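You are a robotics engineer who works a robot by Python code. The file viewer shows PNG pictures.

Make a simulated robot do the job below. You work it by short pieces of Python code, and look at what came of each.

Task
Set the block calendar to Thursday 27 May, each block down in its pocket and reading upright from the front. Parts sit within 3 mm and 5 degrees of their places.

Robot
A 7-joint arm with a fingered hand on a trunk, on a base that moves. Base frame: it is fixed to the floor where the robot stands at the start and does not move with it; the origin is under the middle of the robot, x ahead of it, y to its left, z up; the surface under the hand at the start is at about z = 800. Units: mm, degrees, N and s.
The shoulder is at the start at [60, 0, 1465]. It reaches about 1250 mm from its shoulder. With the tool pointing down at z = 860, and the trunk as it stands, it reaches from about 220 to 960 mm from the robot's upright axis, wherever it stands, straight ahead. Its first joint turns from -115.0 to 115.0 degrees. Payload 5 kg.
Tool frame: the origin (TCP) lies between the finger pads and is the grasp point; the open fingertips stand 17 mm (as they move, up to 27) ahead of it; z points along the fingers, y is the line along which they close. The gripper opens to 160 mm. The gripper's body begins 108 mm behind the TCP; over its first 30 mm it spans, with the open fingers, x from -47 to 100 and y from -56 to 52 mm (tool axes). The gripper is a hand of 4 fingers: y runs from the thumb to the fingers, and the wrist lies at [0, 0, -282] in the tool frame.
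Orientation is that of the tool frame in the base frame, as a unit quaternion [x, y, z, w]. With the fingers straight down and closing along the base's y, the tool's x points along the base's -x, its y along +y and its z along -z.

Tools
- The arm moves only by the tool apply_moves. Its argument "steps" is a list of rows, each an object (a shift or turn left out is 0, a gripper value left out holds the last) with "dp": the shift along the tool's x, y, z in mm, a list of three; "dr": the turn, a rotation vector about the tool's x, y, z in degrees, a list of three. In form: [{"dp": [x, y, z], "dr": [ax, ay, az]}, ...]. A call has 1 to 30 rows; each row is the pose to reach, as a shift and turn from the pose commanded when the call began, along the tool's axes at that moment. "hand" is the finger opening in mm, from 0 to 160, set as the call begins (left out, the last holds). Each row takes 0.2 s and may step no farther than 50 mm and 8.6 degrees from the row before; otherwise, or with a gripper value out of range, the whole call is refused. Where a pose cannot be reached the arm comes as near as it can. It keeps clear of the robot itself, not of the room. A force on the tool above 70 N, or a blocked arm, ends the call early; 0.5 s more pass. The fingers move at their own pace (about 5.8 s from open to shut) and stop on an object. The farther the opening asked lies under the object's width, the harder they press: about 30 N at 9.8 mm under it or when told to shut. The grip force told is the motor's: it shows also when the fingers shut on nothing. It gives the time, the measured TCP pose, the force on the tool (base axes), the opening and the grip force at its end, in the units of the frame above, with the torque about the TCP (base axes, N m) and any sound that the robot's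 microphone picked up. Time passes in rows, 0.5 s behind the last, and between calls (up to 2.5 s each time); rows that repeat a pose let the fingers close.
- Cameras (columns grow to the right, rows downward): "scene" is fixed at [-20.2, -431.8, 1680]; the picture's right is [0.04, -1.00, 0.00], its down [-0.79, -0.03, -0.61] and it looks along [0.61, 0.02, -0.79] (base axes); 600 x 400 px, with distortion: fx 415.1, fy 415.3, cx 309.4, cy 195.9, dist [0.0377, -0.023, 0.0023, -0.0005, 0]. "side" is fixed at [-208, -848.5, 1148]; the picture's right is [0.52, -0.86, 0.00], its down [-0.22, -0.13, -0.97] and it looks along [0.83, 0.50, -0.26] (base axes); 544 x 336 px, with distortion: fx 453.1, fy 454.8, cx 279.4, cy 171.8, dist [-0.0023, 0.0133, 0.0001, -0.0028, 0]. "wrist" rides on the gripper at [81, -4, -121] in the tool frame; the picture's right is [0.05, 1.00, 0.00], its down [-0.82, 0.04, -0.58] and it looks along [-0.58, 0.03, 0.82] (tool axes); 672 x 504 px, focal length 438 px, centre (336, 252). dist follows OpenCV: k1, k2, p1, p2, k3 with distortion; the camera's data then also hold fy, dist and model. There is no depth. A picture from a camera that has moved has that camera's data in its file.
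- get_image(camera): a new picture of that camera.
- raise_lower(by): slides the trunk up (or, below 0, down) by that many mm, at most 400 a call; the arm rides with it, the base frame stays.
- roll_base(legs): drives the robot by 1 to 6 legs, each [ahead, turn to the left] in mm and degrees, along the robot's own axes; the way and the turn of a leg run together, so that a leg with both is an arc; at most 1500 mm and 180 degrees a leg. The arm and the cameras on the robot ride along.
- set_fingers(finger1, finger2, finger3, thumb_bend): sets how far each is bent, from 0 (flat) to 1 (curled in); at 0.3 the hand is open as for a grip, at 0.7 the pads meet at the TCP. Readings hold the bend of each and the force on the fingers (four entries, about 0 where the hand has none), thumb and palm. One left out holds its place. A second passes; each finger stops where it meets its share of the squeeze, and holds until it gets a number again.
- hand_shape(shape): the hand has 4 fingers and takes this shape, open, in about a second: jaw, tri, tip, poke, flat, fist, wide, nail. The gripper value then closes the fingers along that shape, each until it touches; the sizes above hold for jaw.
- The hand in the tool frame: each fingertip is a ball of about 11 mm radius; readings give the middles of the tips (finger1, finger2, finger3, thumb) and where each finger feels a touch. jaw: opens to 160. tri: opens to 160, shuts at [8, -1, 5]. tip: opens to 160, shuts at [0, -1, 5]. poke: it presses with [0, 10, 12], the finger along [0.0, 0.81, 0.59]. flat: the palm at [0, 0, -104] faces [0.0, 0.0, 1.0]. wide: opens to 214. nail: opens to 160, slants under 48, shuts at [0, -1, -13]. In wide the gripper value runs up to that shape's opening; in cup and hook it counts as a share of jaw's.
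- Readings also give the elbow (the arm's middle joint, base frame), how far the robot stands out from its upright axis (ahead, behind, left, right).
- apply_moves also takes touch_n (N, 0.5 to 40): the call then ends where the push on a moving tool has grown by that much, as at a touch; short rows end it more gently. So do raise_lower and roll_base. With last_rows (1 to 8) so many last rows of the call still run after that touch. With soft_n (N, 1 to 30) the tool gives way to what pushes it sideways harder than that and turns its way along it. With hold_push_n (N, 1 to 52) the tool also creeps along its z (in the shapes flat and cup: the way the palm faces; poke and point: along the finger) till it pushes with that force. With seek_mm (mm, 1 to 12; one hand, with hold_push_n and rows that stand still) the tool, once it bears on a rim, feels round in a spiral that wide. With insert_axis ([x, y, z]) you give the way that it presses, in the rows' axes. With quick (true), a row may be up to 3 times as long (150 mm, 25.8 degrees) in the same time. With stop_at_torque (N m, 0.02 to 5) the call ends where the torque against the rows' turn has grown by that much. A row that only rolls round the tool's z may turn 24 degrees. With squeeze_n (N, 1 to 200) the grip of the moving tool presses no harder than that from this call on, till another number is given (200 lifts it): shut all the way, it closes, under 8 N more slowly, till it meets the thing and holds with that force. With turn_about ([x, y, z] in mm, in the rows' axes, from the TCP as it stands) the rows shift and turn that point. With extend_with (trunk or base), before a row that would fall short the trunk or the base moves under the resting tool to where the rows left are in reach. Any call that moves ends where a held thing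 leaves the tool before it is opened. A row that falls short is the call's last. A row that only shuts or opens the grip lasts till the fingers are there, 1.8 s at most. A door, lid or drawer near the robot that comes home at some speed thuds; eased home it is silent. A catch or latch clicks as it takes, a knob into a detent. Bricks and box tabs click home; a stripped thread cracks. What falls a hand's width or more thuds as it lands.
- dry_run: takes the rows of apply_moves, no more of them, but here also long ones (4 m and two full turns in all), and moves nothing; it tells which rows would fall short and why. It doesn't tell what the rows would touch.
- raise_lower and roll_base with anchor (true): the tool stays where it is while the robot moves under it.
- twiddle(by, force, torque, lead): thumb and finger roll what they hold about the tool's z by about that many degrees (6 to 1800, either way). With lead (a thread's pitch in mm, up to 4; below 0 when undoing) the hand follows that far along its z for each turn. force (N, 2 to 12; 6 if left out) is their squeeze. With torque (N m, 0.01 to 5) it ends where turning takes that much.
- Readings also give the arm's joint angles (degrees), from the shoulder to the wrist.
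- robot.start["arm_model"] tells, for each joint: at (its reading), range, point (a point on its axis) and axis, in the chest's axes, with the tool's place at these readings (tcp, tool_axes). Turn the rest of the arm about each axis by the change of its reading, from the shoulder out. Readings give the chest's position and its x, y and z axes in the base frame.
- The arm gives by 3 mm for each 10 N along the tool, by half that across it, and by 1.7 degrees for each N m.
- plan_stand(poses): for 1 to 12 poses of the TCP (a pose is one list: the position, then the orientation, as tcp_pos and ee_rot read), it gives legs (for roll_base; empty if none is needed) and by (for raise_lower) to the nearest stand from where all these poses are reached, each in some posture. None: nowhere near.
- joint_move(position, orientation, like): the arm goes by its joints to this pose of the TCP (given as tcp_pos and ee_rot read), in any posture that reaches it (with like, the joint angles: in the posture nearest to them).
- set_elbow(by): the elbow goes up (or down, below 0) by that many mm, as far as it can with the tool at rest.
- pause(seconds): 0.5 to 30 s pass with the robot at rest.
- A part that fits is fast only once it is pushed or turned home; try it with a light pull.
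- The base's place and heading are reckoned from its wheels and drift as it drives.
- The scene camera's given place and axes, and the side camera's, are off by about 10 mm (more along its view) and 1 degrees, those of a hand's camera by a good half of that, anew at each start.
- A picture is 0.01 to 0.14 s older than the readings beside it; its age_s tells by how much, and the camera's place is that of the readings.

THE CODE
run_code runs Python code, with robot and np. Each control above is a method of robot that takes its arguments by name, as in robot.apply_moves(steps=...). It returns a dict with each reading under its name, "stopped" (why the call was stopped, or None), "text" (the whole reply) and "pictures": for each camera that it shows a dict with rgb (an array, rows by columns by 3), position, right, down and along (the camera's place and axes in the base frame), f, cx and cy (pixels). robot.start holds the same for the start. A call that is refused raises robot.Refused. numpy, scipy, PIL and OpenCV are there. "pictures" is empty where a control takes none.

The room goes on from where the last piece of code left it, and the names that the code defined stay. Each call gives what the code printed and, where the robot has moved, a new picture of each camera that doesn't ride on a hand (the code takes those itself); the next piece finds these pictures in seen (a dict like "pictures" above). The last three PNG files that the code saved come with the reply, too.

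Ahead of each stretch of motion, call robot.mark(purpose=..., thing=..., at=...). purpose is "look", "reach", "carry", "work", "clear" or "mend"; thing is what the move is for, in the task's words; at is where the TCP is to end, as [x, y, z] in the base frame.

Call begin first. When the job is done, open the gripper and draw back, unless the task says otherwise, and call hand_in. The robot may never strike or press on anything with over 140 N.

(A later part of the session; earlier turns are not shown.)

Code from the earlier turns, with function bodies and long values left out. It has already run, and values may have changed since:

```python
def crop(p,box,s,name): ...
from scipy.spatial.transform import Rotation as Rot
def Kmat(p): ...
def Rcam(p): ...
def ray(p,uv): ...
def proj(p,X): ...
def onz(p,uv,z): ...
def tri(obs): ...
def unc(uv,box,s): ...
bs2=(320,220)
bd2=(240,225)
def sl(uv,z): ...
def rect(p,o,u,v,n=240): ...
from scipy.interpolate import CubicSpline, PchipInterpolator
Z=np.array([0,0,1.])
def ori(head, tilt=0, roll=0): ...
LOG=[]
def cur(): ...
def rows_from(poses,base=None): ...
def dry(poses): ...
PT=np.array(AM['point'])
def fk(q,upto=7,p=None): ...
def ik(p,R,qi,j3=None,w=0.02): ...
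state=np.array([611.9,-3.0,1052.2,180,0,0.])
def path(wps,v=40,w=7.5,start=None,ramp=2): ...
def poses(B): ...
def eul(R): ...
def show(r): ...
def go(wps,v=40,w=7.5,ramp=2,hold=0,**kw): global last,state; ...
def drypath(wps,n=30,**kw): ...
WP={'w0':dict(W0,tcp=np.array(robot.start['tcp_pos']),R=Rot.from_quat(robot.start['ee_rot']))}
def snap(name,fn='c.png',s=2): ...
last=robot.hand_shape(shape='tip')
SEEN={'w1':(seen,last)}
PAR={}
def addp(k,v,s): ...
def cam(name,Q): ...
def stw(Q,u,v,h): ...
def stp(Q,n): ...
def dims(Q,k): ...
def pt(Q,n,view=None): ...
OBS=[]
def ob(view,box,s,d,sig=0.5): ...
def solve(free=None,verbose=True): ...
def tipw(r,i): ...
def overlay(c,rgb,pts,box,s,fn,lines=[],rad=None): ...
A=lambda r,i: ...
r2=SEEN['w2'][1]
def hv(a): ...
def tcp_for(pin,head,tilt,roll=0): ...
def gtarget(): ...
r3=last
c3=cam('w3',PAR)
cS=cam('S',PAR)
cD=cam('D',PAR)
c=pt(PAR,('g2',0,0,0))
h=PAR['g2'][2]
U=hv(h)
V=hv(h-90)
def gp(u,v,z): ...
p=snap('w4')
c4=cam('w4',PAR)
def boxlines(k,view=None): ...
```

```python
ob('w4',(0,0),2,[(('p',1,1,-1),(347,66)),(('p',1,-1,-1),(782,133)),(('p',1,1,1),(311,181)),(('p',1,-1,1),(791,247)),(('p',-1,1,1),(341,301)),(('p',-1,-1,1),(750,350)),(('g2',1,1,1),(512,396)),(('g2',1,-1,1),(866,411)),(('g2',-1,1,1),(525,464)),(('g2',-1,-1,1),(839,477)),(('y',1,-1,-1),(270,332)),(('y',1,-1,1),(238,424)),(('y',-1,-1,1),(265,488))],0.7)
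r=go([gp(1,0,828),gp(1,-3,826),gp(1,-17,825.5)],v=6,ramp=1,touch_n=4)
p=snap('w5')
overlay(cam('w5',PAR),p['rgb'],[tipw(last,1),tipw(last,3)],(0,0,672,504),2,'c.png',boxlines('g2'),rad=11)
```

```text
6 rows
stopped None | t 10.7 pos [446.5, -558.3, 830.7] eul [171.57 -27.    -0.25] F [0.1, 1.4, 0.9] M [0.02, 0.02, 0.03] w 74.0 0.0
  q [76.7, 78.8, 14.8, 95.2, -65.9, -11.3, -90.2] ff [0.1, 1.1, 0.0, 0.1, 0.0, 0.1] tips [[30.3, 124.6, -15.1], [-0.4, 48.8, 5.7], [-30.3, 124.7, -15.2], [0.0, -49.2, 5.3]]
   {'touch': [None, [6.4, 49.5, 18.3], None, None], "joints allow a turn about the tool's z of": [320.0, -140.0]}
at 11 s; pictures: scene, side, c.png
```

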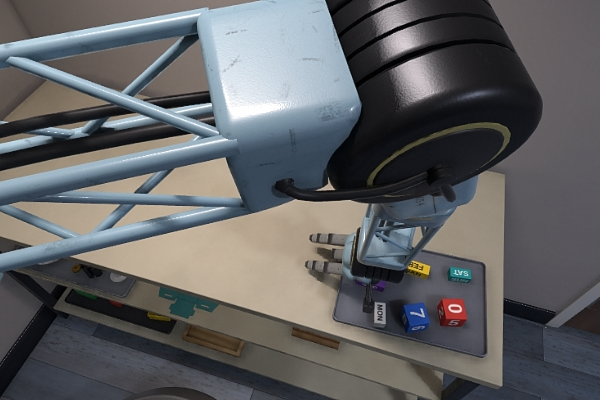

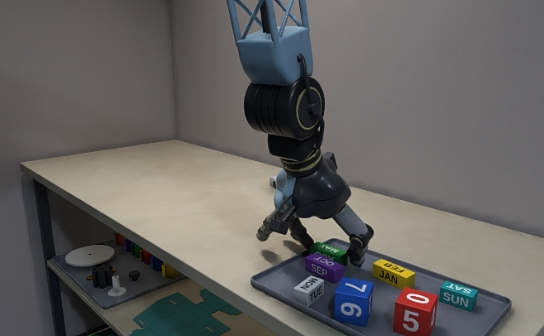

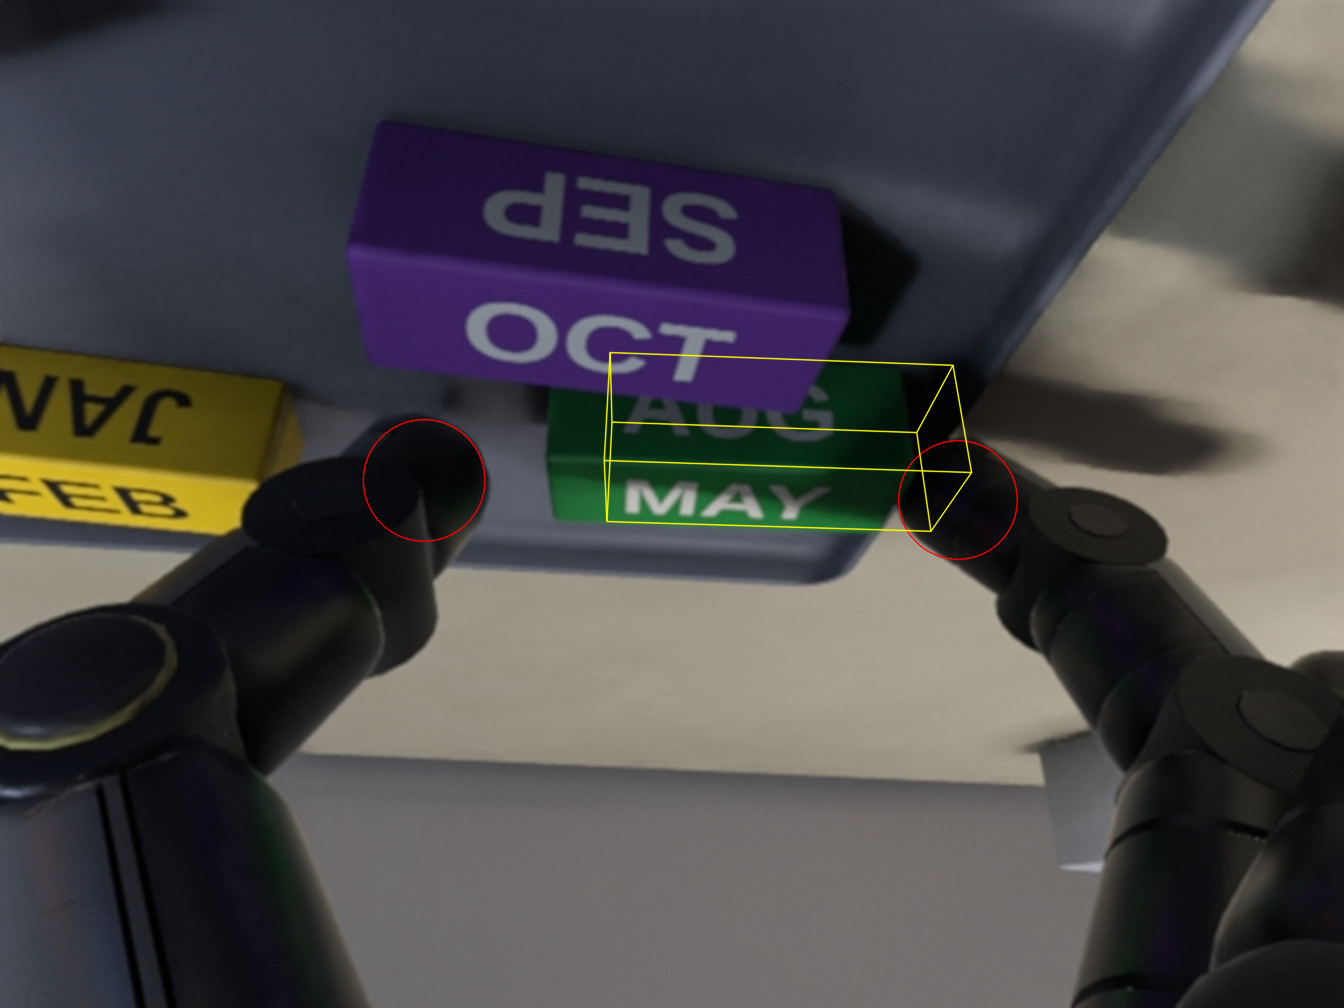

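```python
robot.mark(purpose='mend',thing='month block (MAY), lying against the tray rim',at=list(gp(1,-29,829)[:3]))
r=go([gp(1,-13,829.5),gp(1,-20,829.5),gp(1,-29,827.5)],v=5,ramp=1,touch_n=3)
p=snap('w6')
overlay(cam('w6',PAR),p['rgb'],[tipw(last,1),tipw(last,3)],(0,0,672,504),2,'c.png',boxlines('g2')+boxlines('p'),rad=11)
```

```text
6 rows
stopped None | t 12.4 pos [445.2, -570.6, 832.3] eul [171.54 -27.    -0.14] F [-0.3, -0.3, 0.5] M [0.01, 0.02, 0.01] w 72.6 0.1
  q [79.5, 79.5, 17.7, 93.9, -70.4, -8.3, -88.4] ff [0.0, 0.1, 0.0, 0.0, 0.1, 0.0] tips [[30.3, 124.6, -15.1], [-0.4, 46.3, 6.3], [-30.3, 124.7, -15.2], [0.0, -49.2, 5.3]]
   {"joints allow a turn about the tool's z of": [350.0, -140.0]}
at 12 s; pictures: scene, side, c.png
```

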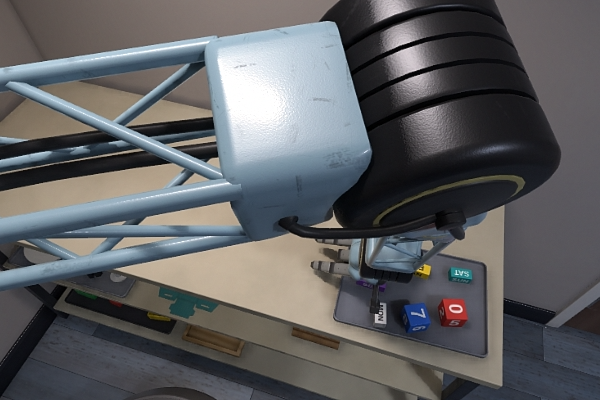

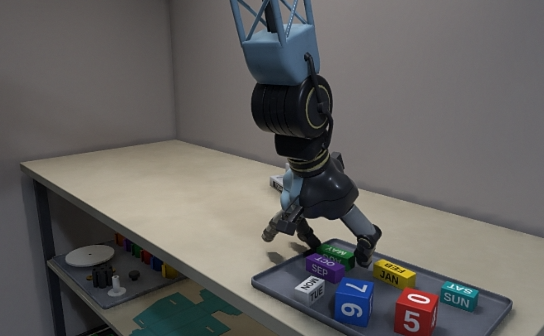

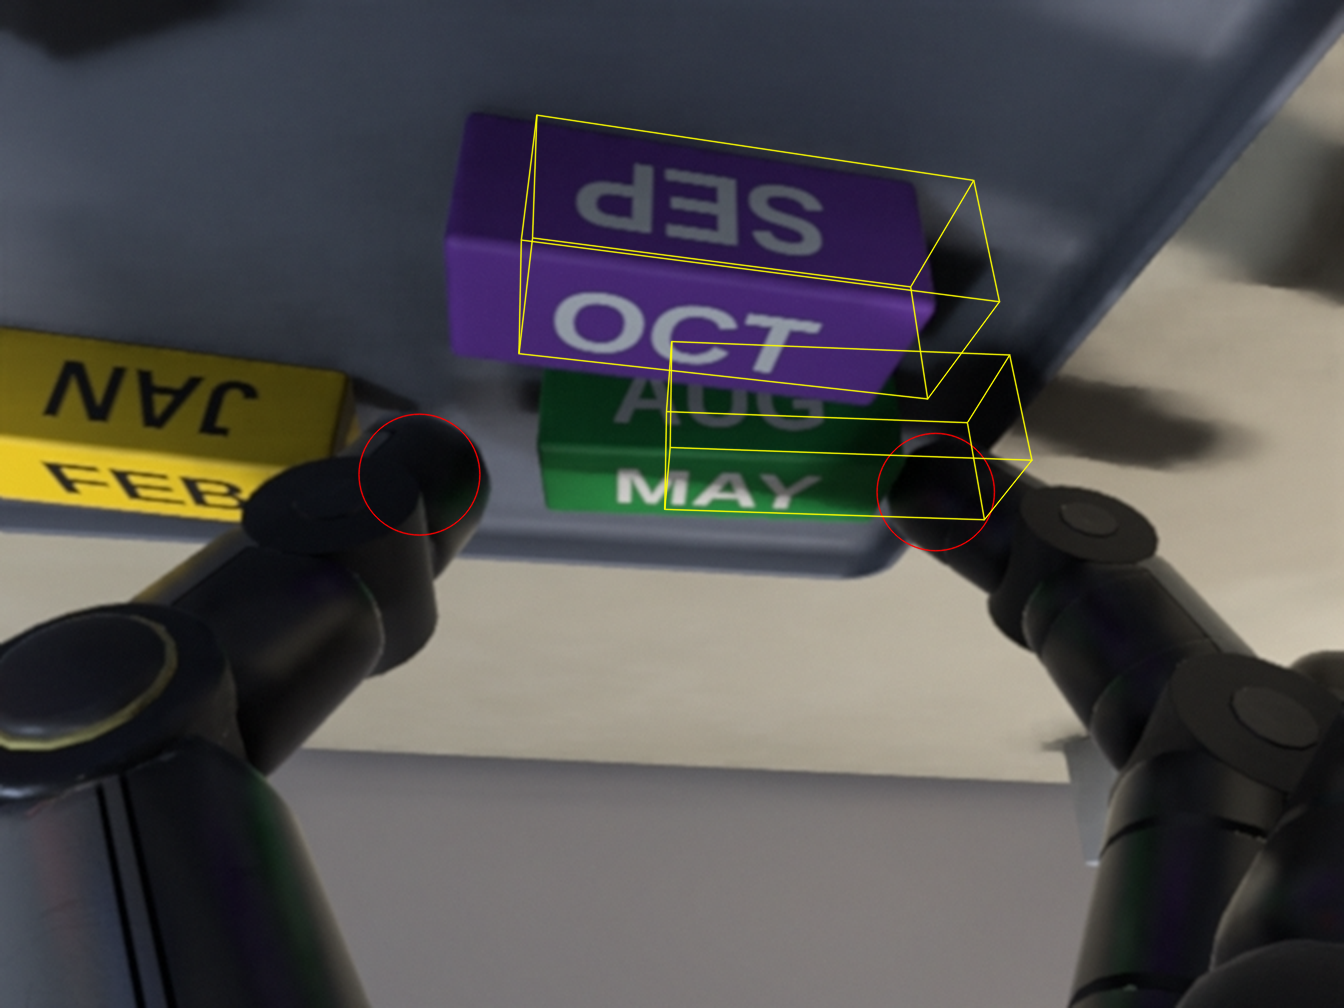

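```python
for k,p in WP.items():
    print(k,p['R'].inv().apply(p['position']-p['tcp']),(p['R'].inv()*Rot.from_matrix(Rcam(p))).as_euler('zyx',degrees=True))
ob('w6',(0,0),2,[],1)
T=gp(4,-26.5,821.5)
robot.mark(purpose='reach',thing='month block (MAY)',at=list(T[:3]))
r=go([gp(3,-27,826),T],v=5,ramp=0,touch_n=3)
if not r['stopped'] and max(r['finger forces'])<0.5:
    r=go([T],hold=3,hand=50,squeeze_n=12)
p=snap('w7')
```

```text
w0 [  79.91   -2.94 -120.6 ] [ 86.4  -35.34  -2.06]
w1 [  81.69   -3.35 -122.22] [ 86.35 -35.26  -2.06]
w2 [  81.14   -4.34 -120.83] [ 86.34 -35.21  -2.09]
w3 [  80.03   -5.16 -121.9 ] [ 86.28 -35.19  -2.21]
w3b [  80.03   -5.16 -121.9 ] [ 86.28 -35.19  -2.21]
w4 [  81.97   -4.49 -122.25] [ 86.15 -35.23  -2.28]
w5 [  80.68   -4.4  -120.69] [ 86.47 -35.27  -1.94]
w6 [  80.52   -3.67 -122.19] [ 86.35 -35.28  -2.13]
2 rows
stopped None | t 13.3 pos [442.8, -569.1, 826.1] eul [171.57 -27.13  -0.27] F [-0.6, -0.4, 0.7] M [0.01, -0.03, -0.01] w 72.6 0.1
  q [78.8, 79.8, 16.6, 93.9, -69.4, -9.4, -88.8] ff [0.0, 0.0, 0.0, 0.0, 0.0, 0.0] tips [[30.3, 124.6, -15.1], [-0.4, 46.3, 6.3], [-30.3, 124.7, -15.2], [0.0, -49.2, 5.3]]
   {"joints allow a turn about the tool's z of": [340.0, -140.0]}
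4 rows
stopped None | t 14.9 pos [442.8, -568.8, 826.1] eul [171.54 -27.    -0.14] F [0.5, 0.8, -0.4] M [-0.01, -0.02, 0.01] w 58.7 12.0
  q [78.7, 79.8, 16.5, 93.9, -69.3, -9.4, -88.9] ff [0.1, 11.0, 0.0, 0.0, 11.0, 0.0] tips [[29.9, 101.9, 1.8], [0.5, 40.0, 5.7], [-30.6, 102.0, 1.6], [0.2, -41.6, 3.6]]
   {'mean force': [0.55, 0.02, 0.09], 'touch': [None, [0.0, 32.1, 6.0], None, [-0.5, -32.2, 4.8]], "joints allow a turn about the tool's z of": [340.0, -140.0]}
at 15 s; pictures: scene, side, c.png
```

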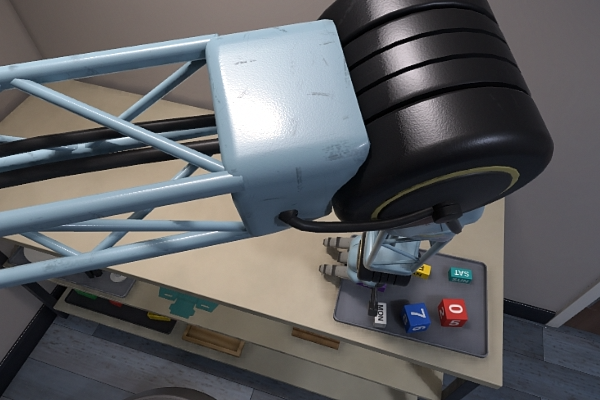

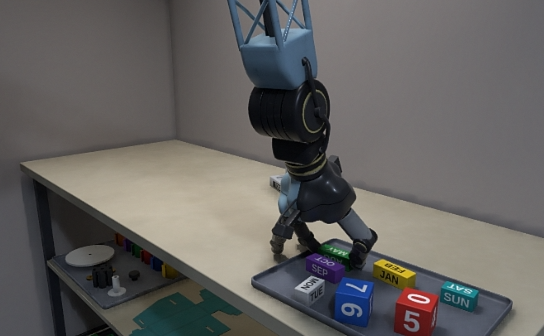

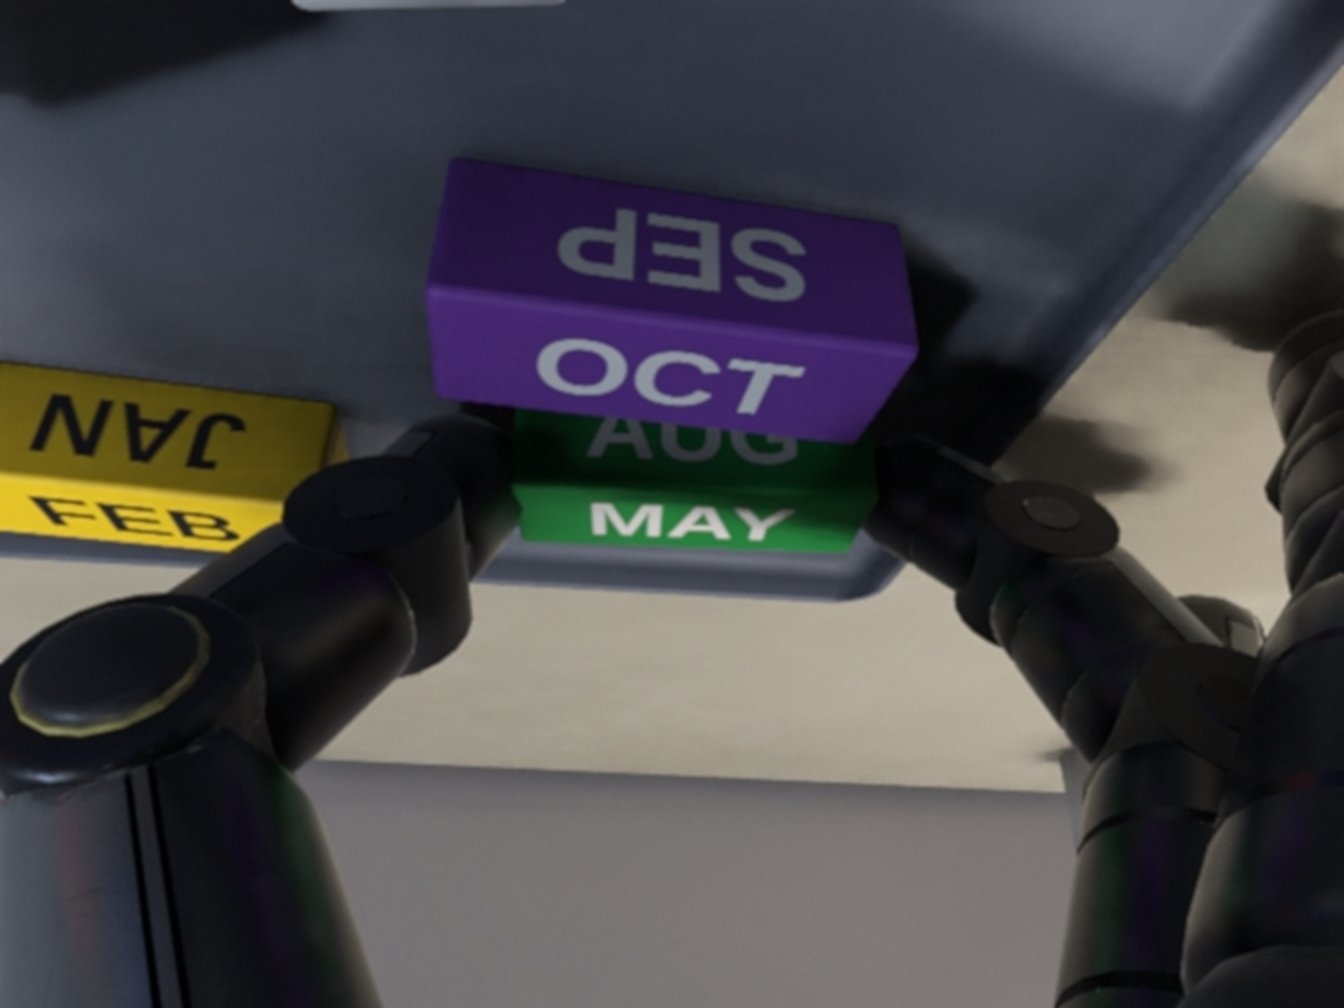

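```python
print(last['bend'])
robot.mark(purpose='carry',thing='month block (MAY)',at=[731,-318,842])
last=robot.set_fingers(finger1=0,finger3=0);show(last);print(last['bend'],last['shape'])
hS=PAR['st'][2]
mo=(stp(PAR,'mo.FL')+stp(PAR,'mo.BR'))/2;print(mo)
wA=[(441,-566,875,168,-25),(455,-500,950,125,-10),(480,-450,975,85,0)]
wB=[(600,-380,960,20,35),tuple(tcp_for(mo+Z*60-7*hv(hS),hS,63))]
drypath(wA+wB+[tuple(tcp_for(mo+Z*10-7*hv(hS),hS,63))]);
```

```text
[0.21, 0.55, 0.21, 0.55]
stopped None | t 15.9 pos [442.8, -568.8, 826.1] eul [171.57 -27.    -0.25] F [-0.2, 0.3, -1.5] M [-0.02, -0.02, 0.01] w 145.8 11.5
  q [78.8, 79.8, 16.6, 93.9, -69.3, -9.4, -88.8] ff [0.0, 10.9, 0.1, 0.1, 11.0, 0.1] tips [[29.7, 115.7, -7.0], [0.5, 40.0, 5.7], [-29.8, 116.0, -6.8], [0.2, -41.6, 3.6]]
   {'mean force': [-0.13, 0.15, 0.07], 'touch': [None, [0.1, 31.9, 6.3], None, [0.4, -31.7, 3.6]]}
[0.1, 0.55, 0.1, 0.55] fingers
[ 736.3  -322.44  826.34]
35 would fall short: row 25, 26, 27, 28, 29, 30 (row 25: the arm would meet the robot's body; short by 1.0 mm and 21.0 degrees; another posture of the arm reaches the last pose; with extend_with the robot looks for a place from which the rows are in reach)
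fingertips at the last pose, as now bent (base frame): [[666.0, -415.0, 869.0], [708.0, -352.0, 837.0], [644.0, -400.0, 816.0], [754.0, -284.0, 838.0]]
at 16 s; pictures: scene, side
```

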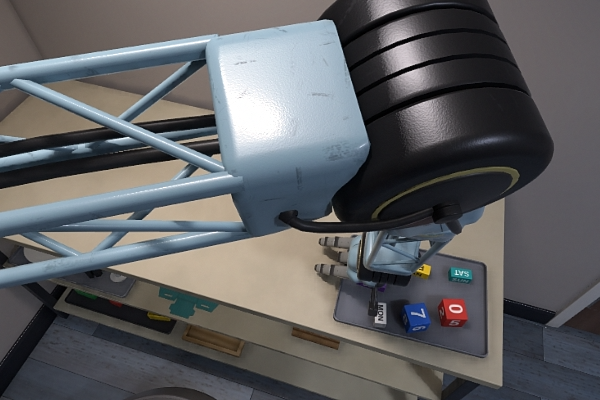

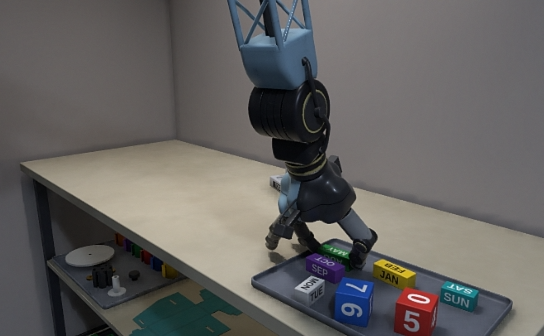

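```python
def ori2(az,tilt,spin):return ori(az,tilt)*Rot.from_euler('z',spin,degrees=True)
def pathg(A,of,v=40,w=8.0,ramp=2):
    A=np.array(A,float)
    d=[max(np.linalg.norm(b[:3]-a[:3])/v,np.linalg.norm(b[3:]-a[3:])/w,1e-3) for a,b in zip(A,A[1:])]
    t=np.r_[0,np.cumsum(d)]
    f=PchipInterpolator(t,A);tt=np.linspace(0,t[-1],400);B=f(tt)
    Rs=[of(*b[3:]) for b in B]
    c=np.r_[0,np.cumsum([max(np.linalg.norm(B[i+1,:3]-B[i,:3])/v,np.degrees((Rs[i].inv()*Rs[i+1]).magnitude())/w,1e-9) for i in range(399)])]
    n=1
    while True:
        sp=np.array([min(1,(i+1)/(ramp+1),(n-i)/(ramp+1)) for i in range(n)])
        if sp.sum()>=c[-1]:break
        n+=1
    s=np.cumsum(sp)/sp.sum()*c[-1]
    return [(b[:3],of(*b[3:])) for b in f(np.interp(s,c,tt))]
def dryp(ps,n=30):
    idx=np.unique(np.round(np.linspace(0,len(ps)-1,min(n,len(ps)))).astype(int))
    r=robot.dry_run(steps=rows_from([ps[i] for i in idx],(state[:3],ori(*state[3:]))));print(len(ps),r['text']);return 'every row' in r['text']
def gop(ps,**kw):
    global last,state
    r=robot.apply_moves(steps=rows_from(ps,(state[:3],ori(*state[3:]))),**kw);last=r;LOG.append(r)
    state=np.r_[r['tcp_pos'],eul(Rot.from_quat(r['ee_rot']))] if r['stopped'] else np.r_[ps[-1][0],eul(ps[-1][1])]
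    print(len(ps),'rows');show(r);return r
T=tcp_for(mo+Z*55-12*hv(hS),hS,63)
psA=pathg([np.r_[state[:3],state[3]-180,27,-180],np.r_[state[:3]+[0,0,45],state[3]-180,28,-178],(560,-480,930,-28,42,-100),np.r_[T[:3]+[-25,-10,25],hS,60,-15],np.r_[T[:3],hS,63,0]],ori2,v=35)
dryp(psA+[(T[:3]+[4,-3,-45],ori(hS,63))])
```

```text
30 would fall short: row 26, 27, 28, 29, 30 (row 26: the arm would meet the robot's body; short by 1.0 mm and 30.0 degrees; another posture of the arm reaches the last pose; with extend_with the robot looks for a place from which the rows are in reach)
fingertips at the last pose, as now bent (base frame): [[666.0, -415.0, 869.0], [708.0, -352.0, 837.0], [644.0, -400.0, 816.0], [754.0, -284.0, 838.0]]
at 16 s; pictures: scene, side
```

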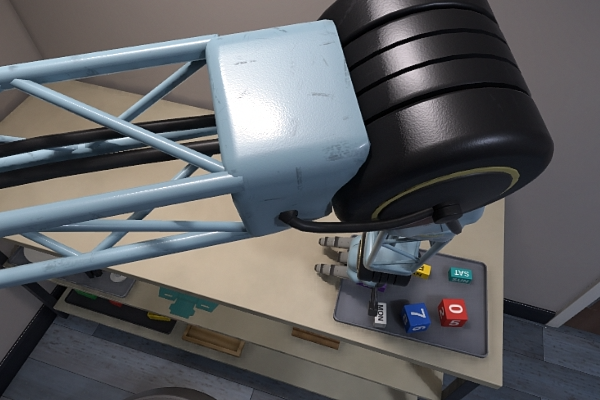

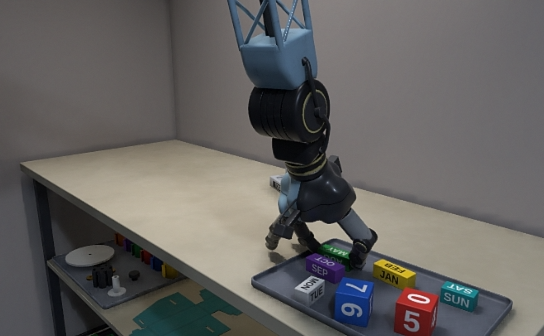

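```python
def dr(ps):
    r=robot.dry_run(steps=rows_from(ps,(state[:3],ori(*state[3:]))));return r['text'].split('\n')[0]
up=(state[:3]+[0,0,50],ori(*state[3:]))
for i in range(20,30):print(i,psA[i][0],eul(psA[i][1]))
for tl in (50,57,60,63):
    T1=tcp_for(mo+Z*55-12*hv(hS),hS,tl);T2=tcp_for(mo+Z*10-7*hv(hS),hS,tl)
    e=[(T1[:3],ori(hS,tl)),(T2[:3],ori(hS,tl))]
    print(tl,'direct',dr([up]+e))
    print(tl,'old',dr([up,((570,-450,950),ori(90,0)),((680,-350,930),ori(10,35))]+e))
    print(tl,'out',dr([up,((600,-480,930),ori2(-28,42,-100))]+e))
```

```text
20 [ 634.68 -386.42  923.85] [  6.02  37.47 -38.93]
21 [ 646.58 -370.98  921.71] [ -2.57  43.34 -35.09]
22 [ 658.65 -356.47  919.2 ] [-10.14  48.37 -30.5 ]
23 [ 670.89 -343.4   916.3 ] [-16.71  52.61 -25.29]
24 [ 683.31 -332.32  912.98] [-22.38  56.12 -19.55]
25 [ 695.91 -323.81  909.22] [-27.23  58.98 -13.35]
26 [ 708.73 -317.81  899.46] [-31.42  61.24  -6.79]
27 [ 717.37 -314.71  889.06] [-33.95  62.46  -2.29]
28 [ 721.69 -313.38  883.97] [-35.14  63.    -0.  ]
Traceback (most recent call last):
  File "code20", line 5, in <module>
    for i in range(20,30):print(i,psA[i][0],eul(psA[i][1]))
                                  ~~~^^^
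IndexError: list index out of range
at 16 s; pictures: none, as the robot has not moved
```

```python
for tl in (50,57,60,63):
    T1=tcp_for(mo+Z*55-12*hv(hS),hS,tl);T2=tcp_for(mo+Z*10-7*hv(hS),hS,tl)
    e=[(T1[:3],ori(hS,tl)),(T2[:3],ori(hS,tl))]
    print(tl,'direct',dr([up]+e))
    print(tl,'old',dr([up,((570,-450,950),ori(90,0)),((680,-350,930),ori(10,35))]+e))
    print(tl,'out',dr([up,((600,-480,930),ori2(-28,42,-100))]+e))
```

```text
50 direct would fall short: row 2, 3 (row 2: the arm would meet the robot's body; short by 13.0 mm and 5.0 degrees; another posture of the arm reaches the last pose; with extend_with the robot looks for a place from which the rows are in reach)
50 old would fall short: row 4, 5 (row 4: the arm would meet the robot's body; short by 1.0 mm and 5.0 degrees; another posture of the arm reaches the last pose; with extend_with the robot looks for a place from which the rows are in reach)
50 out would fall short: row 3, 4 (row 3: the arm would meet the robot's body; short by 7.0 mm and 9.0 degrees; another posture of the arm reaches the last pose; with extend_with the robot looks for a place from which the rows are in reach)
57 direct would fall short: row 2, 3 (row 2: the arm would meet the robot's body; short by 37.0 mm and 15.0 degrees; another posture of the arm reaches the last pose; with extend_with the robot looks for a place from which the rows are in reach)
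57 old every row is in reach
57 out would fall short: row 3, 4 (row 3: the arm would meet the robot's body; short by 13.0 mm and 16.0 degrees; another posture of the arm reaches the last pose; with extend_with the robot looks for a place from which the rows are in reach)
60 direct would fall short: row 2, 3 (row 2: the arm would meet the robot's body; short by 46.0 mm and 20.0 degrees; another posture of the arm reaches the last pose; with extend_with the robot looks for a place from which the rows are in reach)
60 old every row is in reach
60 out would fall short: row 3, 4 (row 3: the arm would meet the robot's body; short by 19.0 mm and 23.0 degrees; another posture of the arm reaches the last pose; with extend_with the robot looks for a place from which the rows are in reach)
63 direct would fall short: row 2, 3 (row 2: the arm would meet the robot's body; short by 59.0 mm and 25.0 degrees; another posture of the arm reaches the last pose; with extend_with the robot looks for a place from which the rows are in reach)
63 old every row is in reach
63 out would fall short: row 3, 4 (row 3: the arm would meet the robot's body; short by 21.0 mm and 26.0 degrees; another posture of the arm reaches the last pose; with extend_with the robot looks for a place from which the rows are in reach)
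at 16 s; pictures: scene, side
```

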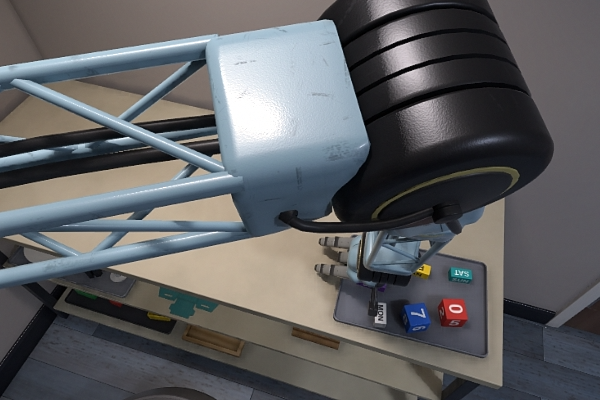

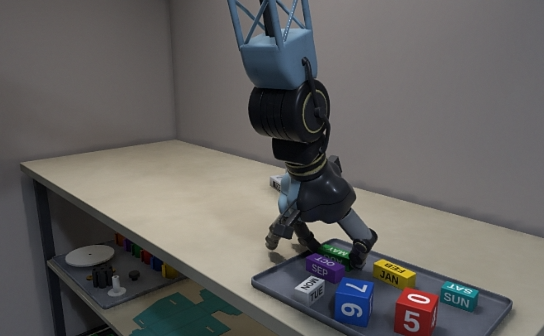

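```python
T1=tcp_for(mo+Z*55-12*hv(hS),hS,63);T2=tcp_for(mo+Z*10-7*hv(hS),hS,63)
s0=np.r_[state[:3],state[3]-180,27,180];s1=np.r_[state[:3]+[0,0,50],state[3]-180,26,178]
for mid in [(450,-500,950,-90,35,30),(450,-500,950,-80,35,50),(480,-490,950,-90,40,20),(440,-500,960,-95,40,15)]:
  for m0 in [(445,-545,925,-50,18,115),(445,-545,925,-50,25,115)]:
    a=pathg([s0,s1,m0,mid],ori2,v=35);b=pathg([mid,(620,-400,930,-60,55,8),np.r_[T1[:3],hS,63,0]],ori2,v=35)
    print(mid,m0,len(a),len(b),end=' ');dryp(a+b+[(T2[:3],ori(hS,63))])
```

```text
(450, -500, 950, -90, 35, 30) (445, -545, 925, -50, 18, 115) 14 13 28 would fall short: row 23, 24, 25, 26, 27, 28 (row 23: the arm would meet the robot's body; short by 20.0 mm and 4.0 degrees; another posture of the arm reaches the last pose; with extend_with the robot looks for a place from which the rows are in reach)
fingertips at the last pose, as now bent (base frame): [[666.0, -415.0, 869.0], [708.0, -352.0, 837.0], [644.0, -400.0, 816.0], [754.0, -284.0, 838.0]]
(450, -500, 950, -90, 35, 30) (445, -545, 925, -50, 25, 115) 15 13 29 would fall short: row 24, 25, 26, 27, 28, 29 (row 24: the arm would meet the robot's body; short by 21.0 mm and 5.0 degrees; another posture of the arm reaches the last pose; with extend_with the robot looks for a place from which the rows are in reach)
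fingertips at the last pose, as now bent (base frame): [[666.0, -415.0, 869.0], [708.0, -352.0, 837.0], [644.0, -400.0, 816.0], [754.0, -284.0, 838.0]]
(450, -500, 950, -80, 35, 50) (445, -545, 925, -50, 18, 115) 13 14 28 would fall short: row 23, 24, 25, 26, 27, 28 (row 23: the arm would meet the robot's body; short by 11.0 mm and 3.0 degrees; another posture of the arm reaches the last pose; with extend_with the robot looks for a place from which the rows are in reach)
fingertips at the last pose, as now bent (base frame): [[666.0, -415.0, 869.0], [708.0, -352.0, 837.0], [644.0, -400.0, 816.0], [754.0, -284.0, 838.0]]
(450, -500, 950, -80, 35, 50) (445, -545, 925, -50, 25, 115) 13 14 28 would fall short: row 23, 24, 25, 26, 27, 28 (row 23: the arm would meet the robot's body; short by 20.0 mm and 4.0 degrees; another posture of the arm reaches the last pose; with extend_with the robot looks for a place from which the rows are in reach)
fingertips at the last pose, as now bent (base frame): [[666.0, -415.0, 869.0], [708.0, -352.0, 837.0], [644.0, -400.0, 816.0], [754.0, -284.0, 838.0]]
(480, -490, 950, -90, 40, 20) (445, -545, 925, -50, 18, 115) 16 12 29 would fall short: row 24, 25, 26, 27, 28, 29 (row 24: the arm would meet the robot's body; short by 7.0 mm and 2.0 degrees; another posture of the arm reaches the last pose; with extend_with the robot looks for a place from which the rows are in reach)
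fingertips at the last pose, as now bent (base frame): [[666.0, -415.0, 869.0], [708.0, -352.0, 837.0], [644.0, -400.0, 816.0], [754.0, -284.0, 838.0]]
(480, -490, 950, -90, 40, 20) (445, -545, 925, -50, 25, 115) 16 12 29 would fall short: row 24, 25, 26, 27, 28, 29 (row 24: the arm would meet the robot's body; short by 19.0 mm and 4.0 degrees; another posture of the arm reaches the last pose; with extend_with the robot looks for a place from which the rows are in reach)
fingertips at the last pose, as now bent (base frame): [[666.0, -415.0, 869.0], [708.0, -352.0, 837.0], [644.0, -400.0, 816.0], [754.0, -284.0, 838.0]]
(440, -500, 960, -95, 40, 15) (445, -545, 925, -50, 18, 115) 16 13 30 would fall short: row 25, 26, 27, 28, 29, 30 (row 25: the arm would meet the robot's body; short by 7.0 mm and 1.0 degrees; another posture of the arm reaches the last pose; with extend_with the robot looks for a place from which the rows are in reach)
fingertips at the last pose, as now bent (base frame): [[666.0, -415.0, 869.0], [708.0, -352.0, 837.0], [644.0, -400.0, 816.0], [754.0, -284.0, 838.0]]
(440, -500, 960, -95, 40, 15) (445, -545, 925, -50, 25, 115) 16 13 30 would fall short: row 25, 26, 27, 28, 29, 30 (row 25: the arm would meet the robot's body; short by 9.0 mm and 2.0 degrees; another posture of the arm reaches the last pose; with extend_with the robot looks for a place from which the rows are in reach)
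fingertips at the last pose, as now bent (base frame): [[666.0, -415.0, 869.0], [708.0, -352.0, 837.0], [644.0, -400.0, 816.0], [754.0, -284.0, 838.0]]
at 16 s; pictures: scene, side
```

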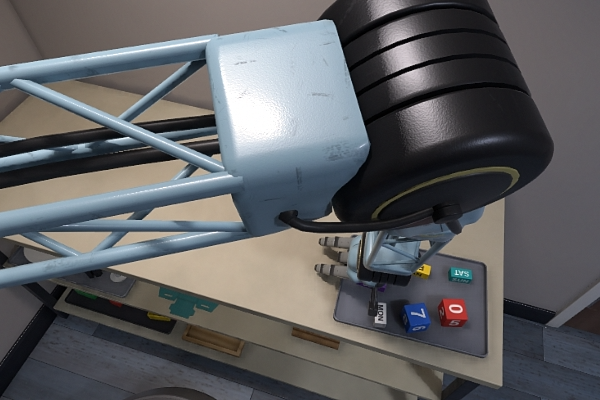

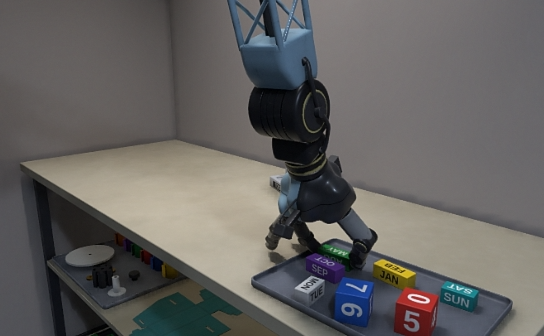

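```python
import re
def firstfail(ps):
    t=dr(ps)
    if 'every row' in t:return None,''
    m=re.search(r'\(row (\d+): ([^;]*);',t);return int(m.group(1))-1,m.group(2)
qn=np.array(last['joint angles'])
for spin in (-180,-135,-90,-45,0,45):
    pre=[up,((600,-450,920),ori2(-20,27,(spin-180)/2)),(T1[:3],ori2(hS,27,spin))]
    tl=list(range(30,85,3))
    i,why=firstfail(pre+[(T1[:3],ori2(hS,t,spin)) for t in tl])
    if i is None:print(spin,'ok')
    else:print(spin,i,tl[i-3],why,ik(T1[:3],ori2(hS,tl[i-3],spin),np.array([20,80,0,95,10,-40,90.+spin]),0))
```

```text
-180 ok
-135 ok
-90 ok
-45 ok
0 10 51 the arm would meet the robot's body [ 21.22  78.29  -0.01 104.56  13.4  -53.77  90.85]
45 18 75 the arm would meet the robot's body [ 19.64  90.33  -0.01  99.06  15.04 -84.07 137.51]
at 16 s; pictures: scene, side
```

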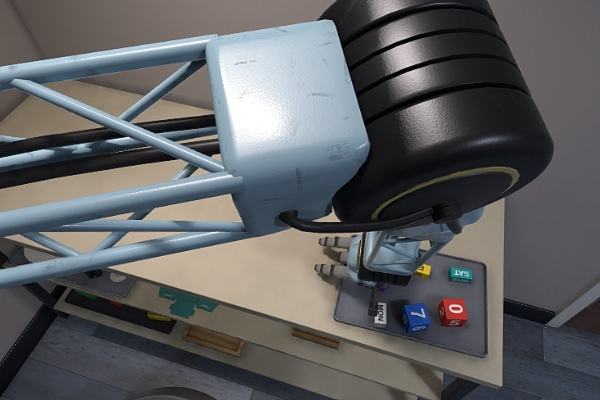

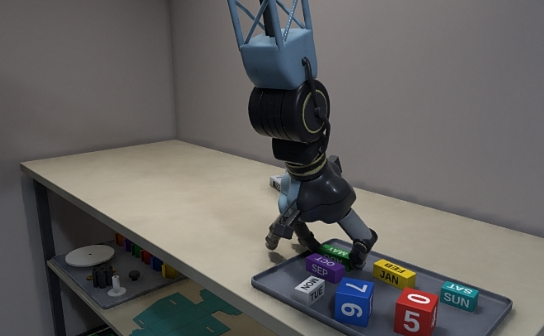

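```python
T0=tcp_for(mo+Z*85-25*hv(hS),hS,63)
qa=ik(state[:3]+[0,0,75],ori(*state[3:]),qn)
for j3 in (30,40,-40):
    qb=ik(T0[:3],ori(hS,63),np.array([20+j3,90,j3,95,0,-65,90.-j3]),j3)
    print(qa,qb,'elbow',fk(qb,3,PT[3])[0])
    print(np.array([np.r_[fk(qa+(qb-qa)*s)[0],eul(fk(qa+(qb-qa)*s)[1])] for s in np.linspace(0,1,8)]))
```

```text
[ 81.82  72.35  20.26 100.47 -70.85  -6.09 -87.5 ] [ 51.36  89.17  29.99 107.95   1.04 -76.06  56.23] elbow [ 388.82 -376.89 1434.4 ]
[[ 441.93 -567.72  901.67  171.58  -27.      0.  ]
 [ 531.73 -510.39  906.56  149.87  -32.27  -19.29]
 [ 605.28 -461.1   916.16  124.94  -25.9   -39.43]
 [ 661.55 -420.22  925.31   86.37   -1.6   -53.14]
 [ 700.07 -386.56  930.31   38.5    33.58  -50.88]
 [ 720.81 -357.93  929.48    5.33   53.79  -35.84]
 [ 724.14 -331.79  923.24  -16.7    61.31  -17.49]
 [ 711.06 -305.9   913.97  -35.14   63.      0.  ]]
[ 81.82  72.35  20.26 100.47 -70.85  -6.09 -87.5 ] [ 62.01  96.64  39.96 107.95  -4.62 -75.62  41.84] elbow [ 315.35 -421.53 1373.94]
[[ 441.93 -567.72  901.67  171.58  -27.      0.  ]
 [ 532.46 -505.86  904.07  151.46  -33.36  -19.62]
 [ 606.53 -454.25  914.51  128.39  -28.4   -40.66]
 [ 662.91 -413.37  926.31   90.22   -3.98  -56.1 ]
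 [ 701.17 -381.51  934.11   38.39   35.66  -54.4 ]
 [ 721.49 -355.49  934.69    4.39   57.02  -38.11]
 [ 724.45 -331.45  927.38  -16.89   63.44  -18.39]
 [ 711.06 -305.9   913.97  -35.14   63.      0.  ]]
[ 81.82  72.35  20.26 100.47 -70.85  -6.09 -87.5 ] [-22.15  96.59 -39.94 107.94  23.26 -54.33 144.09] elbow [ 526.09  159.88 1374.37]
[[ 441.93 -567.72  901.67  171.58  -27.      0.  ]
 [ 487.53 -469.2   840.11  139.7   -17.91  -16.78]
 [ 504.96 -396.    790.54  103.98   -4.38  -20.46]
 [ 509.77 -354.92  757.27   70.47    2.36  -18.41]
 [ 520.77 -343.75  747.23   39.46    6.2   -20.84]
 [ 555.18 -348.78  767.66    8.39   18.66  -26.1 ]
 [ 621.22 -345.63  823.29  -20.78   41.85  -21.36]
 [ 711.06 -305.9   913.97  -35.14   63.      0.  ]]
at 16 s; pictures: none, as the robot has not moved
```

```python
def jm(T,like):
    global last,state
    r=robot.joint_move(position=[float(x) for x in T[:3]],orientation=[float(x) for x in ori(*T[3:]).as_quat()],like=[float(x) for x in like]);last=r;LOG.append(r)
    state=np.r_[r['tcp_pos'],eul(Rot.from_quat(r['ee_rot']))] if r['stopped'] else np.array(T,float);show(r);return r
robot.mark(purpose='carry',thing='month block (MAY)',at=list(T2[:3]))
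r=go([state+[0,0,75,0,0,0]],v=25)
snap('w8','a.png',1)
if not r['stopped'] and r['finger forces'][1]>5:
    jm(T0,[62,96.6,40,108,-4.6,-75.6,41.8])
    snap('w9');SEEN['w9']=(None,last)
```

```text
6 rows
stopped None | t 17.6 pos [441.4, -568.4, 900.7] eul [171.54 -27.    -0.14] F [-0.2, -0.6, -0.8] M [-0.02, -0.02, 0.01] w 148.4 11.1
  q [81.5, 72.3, 19.9, 100.5, -72.1, -6.4, -85.9] ff [0.0, 11.0, 0.0, 0.1, 11.0, 0.0] tips [[30.1, 118.1, -9.2], [0.5, 40.0, 5.7], [-29.8, 118.1, -8.4], [0.2, -41.6, 3.6]]
   {'touch': [None, [0.6, 31.7, 6.1], None, [0.1, -32.3, 3.9]], "joints allow a turn about the tool's z of": [360.0, -140.0]}
stopped None | t 26.9 pos [710.4, -305.5, 913.4] eul [-35.01  63.11  -0.08] F [-0.4, -1.4, -0.3] M [0.02, -0.01, 0.0] w 148.5 11.2
  q [62.5, 97.0, 40.4, 108.0, -5.0, -75.6, 41.1] ff [0.0, 11.1, 0.0, 0.0, 11.0, 0.0] tips [[30.1, 118.1, -9.2], [0.5, 40.0, 5.7], [-29.8, 118.1, -8.4], [0.2, -41.6, 3.6]]
   {'touch': [None, [-1.2, 31.4, 6.9], None, [-0.3, -32.3, 3.8]]}
at 27 s; pictures: scene, side, a.png, c.png
```

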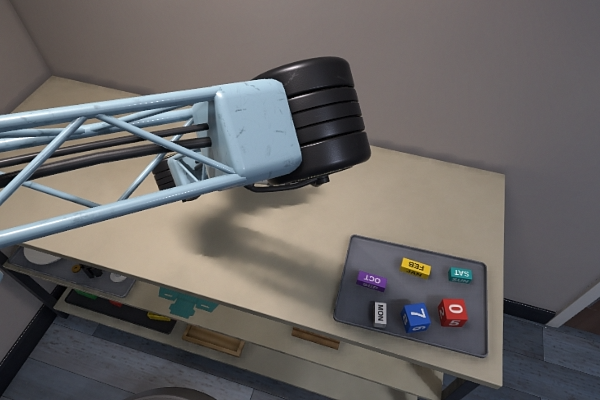

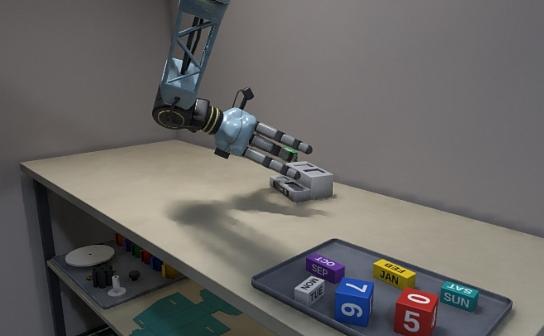

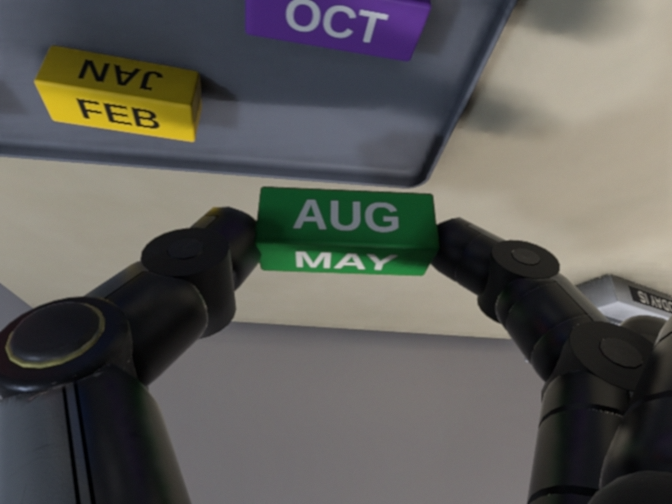

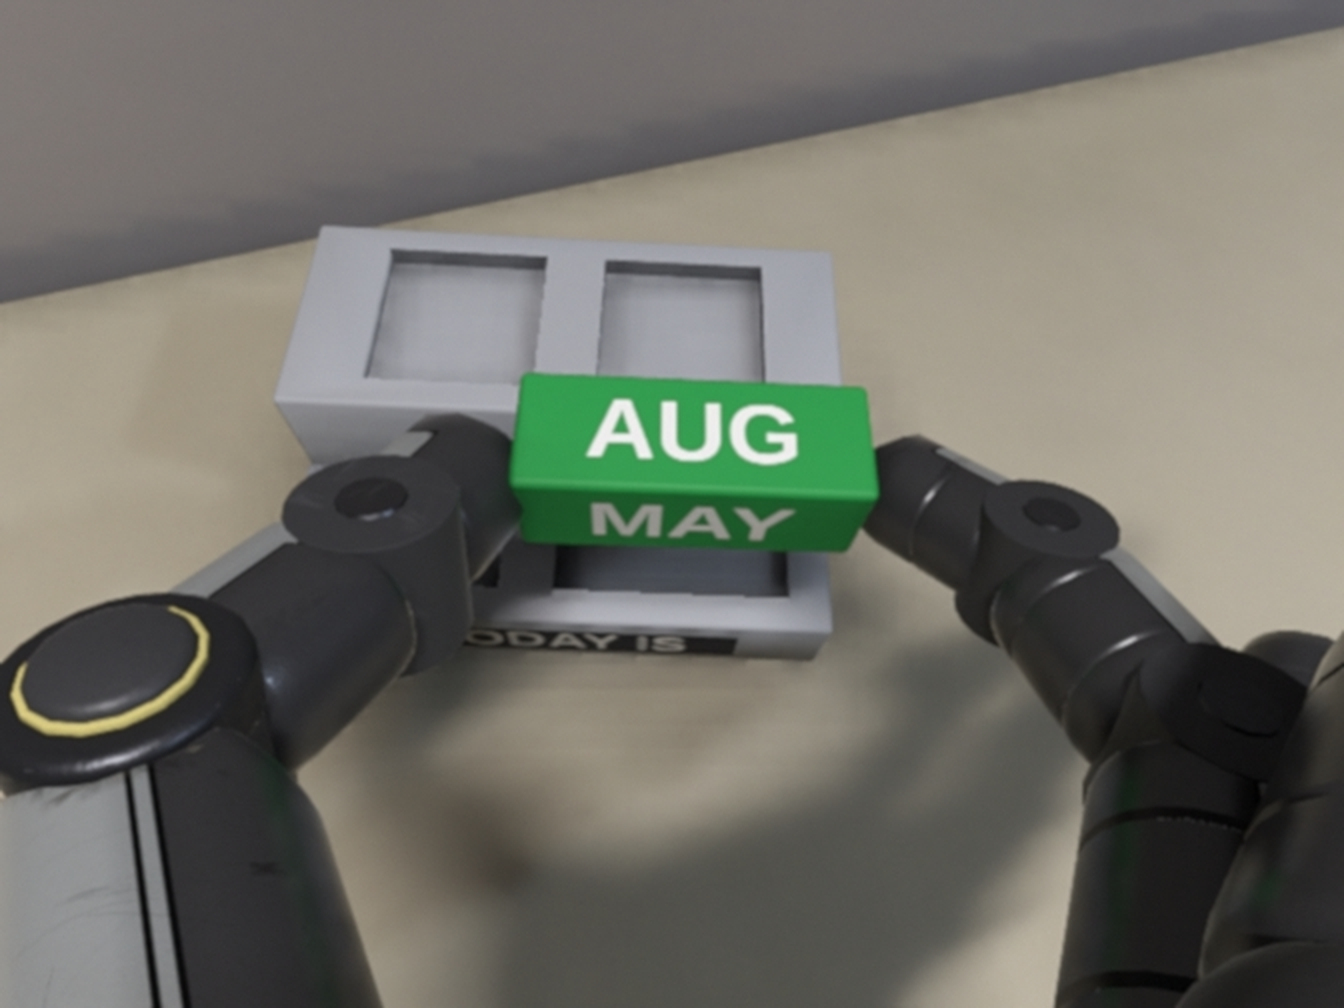

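```python
ks=[k for k in WP if k!='w3b']
MP=np.mean([WP[k]['R'].inv().apply(WP[k]['position']-WP[k]['tcp']) for k in ks],0)
MR=Rot.concatenate([WP[k]['R'].inv()*Rot.from_matrix(Rcam(WP[k])) for k in ks]).mean()
print(MP)
def fuse(p):
    if p.get('fused'):return
    Rt=Rot.concatenate([Rot.from_matrix(Rcam(p))*MR.inv(),p['R']]).mean()
    t=(p['tcp']+p['position']-(Rot.from_matrix(Rcam(p))*MR.inv()).apply(MP))/2
    M=(Rt*MR).as_matrix();p.update(tcp=t,R=Rt,position=t+Rt.apply(MP),right=M[:,0],down=M[:,1],along=M[:,2],fused=True)
for k in WP:fuse(WP[k])
def snap(name,fn='c.png',s=2):
    r=robot.get_image(camera='wrist');p=dict(r['pictures']['wrist']);p['tcp'],p['R']=cur();fuse(p);WP[name]=p;p['cmd']=state.copy();p['rd']=last
    addp('e'+name,[0]*6,[.4,.4,.4,.08,.08,.08])
    if fn:crop(p,(0,0,672,504),s,fn)
    return p
# fingertip observations in the hand camera: keep them in tool axes
_pt=pt
def pt(Q,n,view=None):
    if not isinstance(n,str):
        if n[0]=='tool' or 'H' in n[0]:
            if n[0]=='tool':X=np.array(n[1])
            else:
                v=Q[n[0]];X=v[:3]+HR[n[0]].apply(Rot.from_rotvec(v[3:],degrees=True).apply(np.array(n[1:])*dims(Q,n[0])/2))
            p=WP[view];e=Q['e'+view];X=p['tcp']+p['R'].apply(X)
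            return p['position']+e[:3]+Rot.from_rotvec(e[3:],degrees=True).apply(X-p['position'])
    return _pt(Q,n,view)
HR={}
OBS[:]=[o for o in OBS if not(o[0] in('w2','w3') and o[1][0]=='abs')]
TT=lambda r,i:('tool',tuple(r['fingertips'][i]))
ob('w2',(100,150),3,[(TT(r2,1),(1205,295)),(TT(r2,3),(245,268))],2.5)
ob('w3',(0,0),2,[(TT(r3,1),(939,495)),(TT(r3,3),(426,481))],2.5)
ob('w9',(0,0),2,[('up.BL',(322,226)),('up.BR',(831,253)),('up.FL',(275,399)),('c1.BL',(391,249)),('c1.BR',(547,257)),('c1.FL',(365,377)),('c2.BL',(605,260)),('c2.BR',(762,267)),('lo.FR',(831,632)),('bot.FR',(813,659)),('mo.FR',(790,598)),('mo.FL',(552,588)),('c1_.BL',(400,262)),('c2_.BR',(758,280))],0.5)
HR['gH']=ori(0,63).inv();addp('gH',[0,0,12,0,0,0],[10,10,10,10,10,10])
gh=[(('gH',1,1,1),(522,372)),(('gH',1,-1,1),(866,387)),(('gH',-1,1,1),(510,483)),(('gH',-1,-1,1),(879,496)),(('gH',-1,1,-1),(524,543)),(('gH',-1,-1,-1),(847,552))]
ob('w9',(0,0),2,gh,0.7)
solve()
def standlines():
    L=[]
    for g in('wk','mo','c1','c2','lo','up'):
        c=[stp(PAR,g+'.'+x) for x in('FL','FR','BR','BL')];L+=list(zip(c,c[1:]+c[:1]))
    return L
overlay(cam('w9',PAR),WP['w9']['rgb'],[],(120,100,460,340),4,'c.png',standlines()+boxlines('gH','w9'))
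```

```text
[  80.73   -4.04 -121.65]
D pts rms 0.44 max 1.74
S pts rms 0.31 max 0.99
w1 pts rms 0.29 max 1.02
w2 pts rms 0.62 max 1.83
w3 pts rms 0.91 max 2.1
w4 pts rms 0.71 max 2.18
w9 pts rms 0.48 max 1.65
S [ 2.68 -3.76  5.34 -0.3   0.75  0.07] +- [3.73 2.96 1.77 0.16 0.21 0.11]
D [ 6.49 -7.98  0.91 -0.22 -0.17 -0.14] +- [2.1  1.83 2.78 0.11 0.13 0.17]
W [ -4.91  -3.9  -10.25   0.18   0.36   0.35] +- [0.6  0.52 0.91 0.1  0.12 0.11]
z [802.36   1.59] +- [0.89 0.88]
st [ 735.75 -285.2   -35.21] +- [0.73 0.46 0.15]
sd [ 74.36  46.02 107.02  24.8   56.38   9.61  34.79  54.59  99.63  63.41 -17.03  -2.09   8.49  53.15   5.     5.31] +- [0.22 0.31 0.42 0.44 0.48 0.26 0.35 0.37 0.4  0.24 0.32 0.22 0.17 0.2  5.   0.35]
bd [43.24 23.08 63.64 46.69] +- [0.28 0.12 0.28 0.82]
g [ 485.89 -583.45  173.25] +- [0.97 0.45 0.32]
y [ 443.12 -661.34  162.92] +- [0.95 0.64 0.22]
p [ 405.52 -558.96  164.7 ] +- [0.83 0.49 0.2 ]
w [ 329.05 -572.82  -93.43] +- [0.97 0.72 0.83]
b [ 322.41 -645.22  -78.69] +- [1.01 0.74 0.58]
r [ 336.68 -725.23    1.7 ] +- [1.15 0.88 0.68]
t [ 470. -750.  176.] +- [50. 50. 20.]
g2 [ 451.99 -543.67  171.51] +- [0.91 0.46 0.25]
gH [ 0.26 -0.22 12.48  0.61  0.3   0.54] +- [0.7  0.38 1.04 0.67 0.68 0.43]
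at 27 s; pictures: c.png
```

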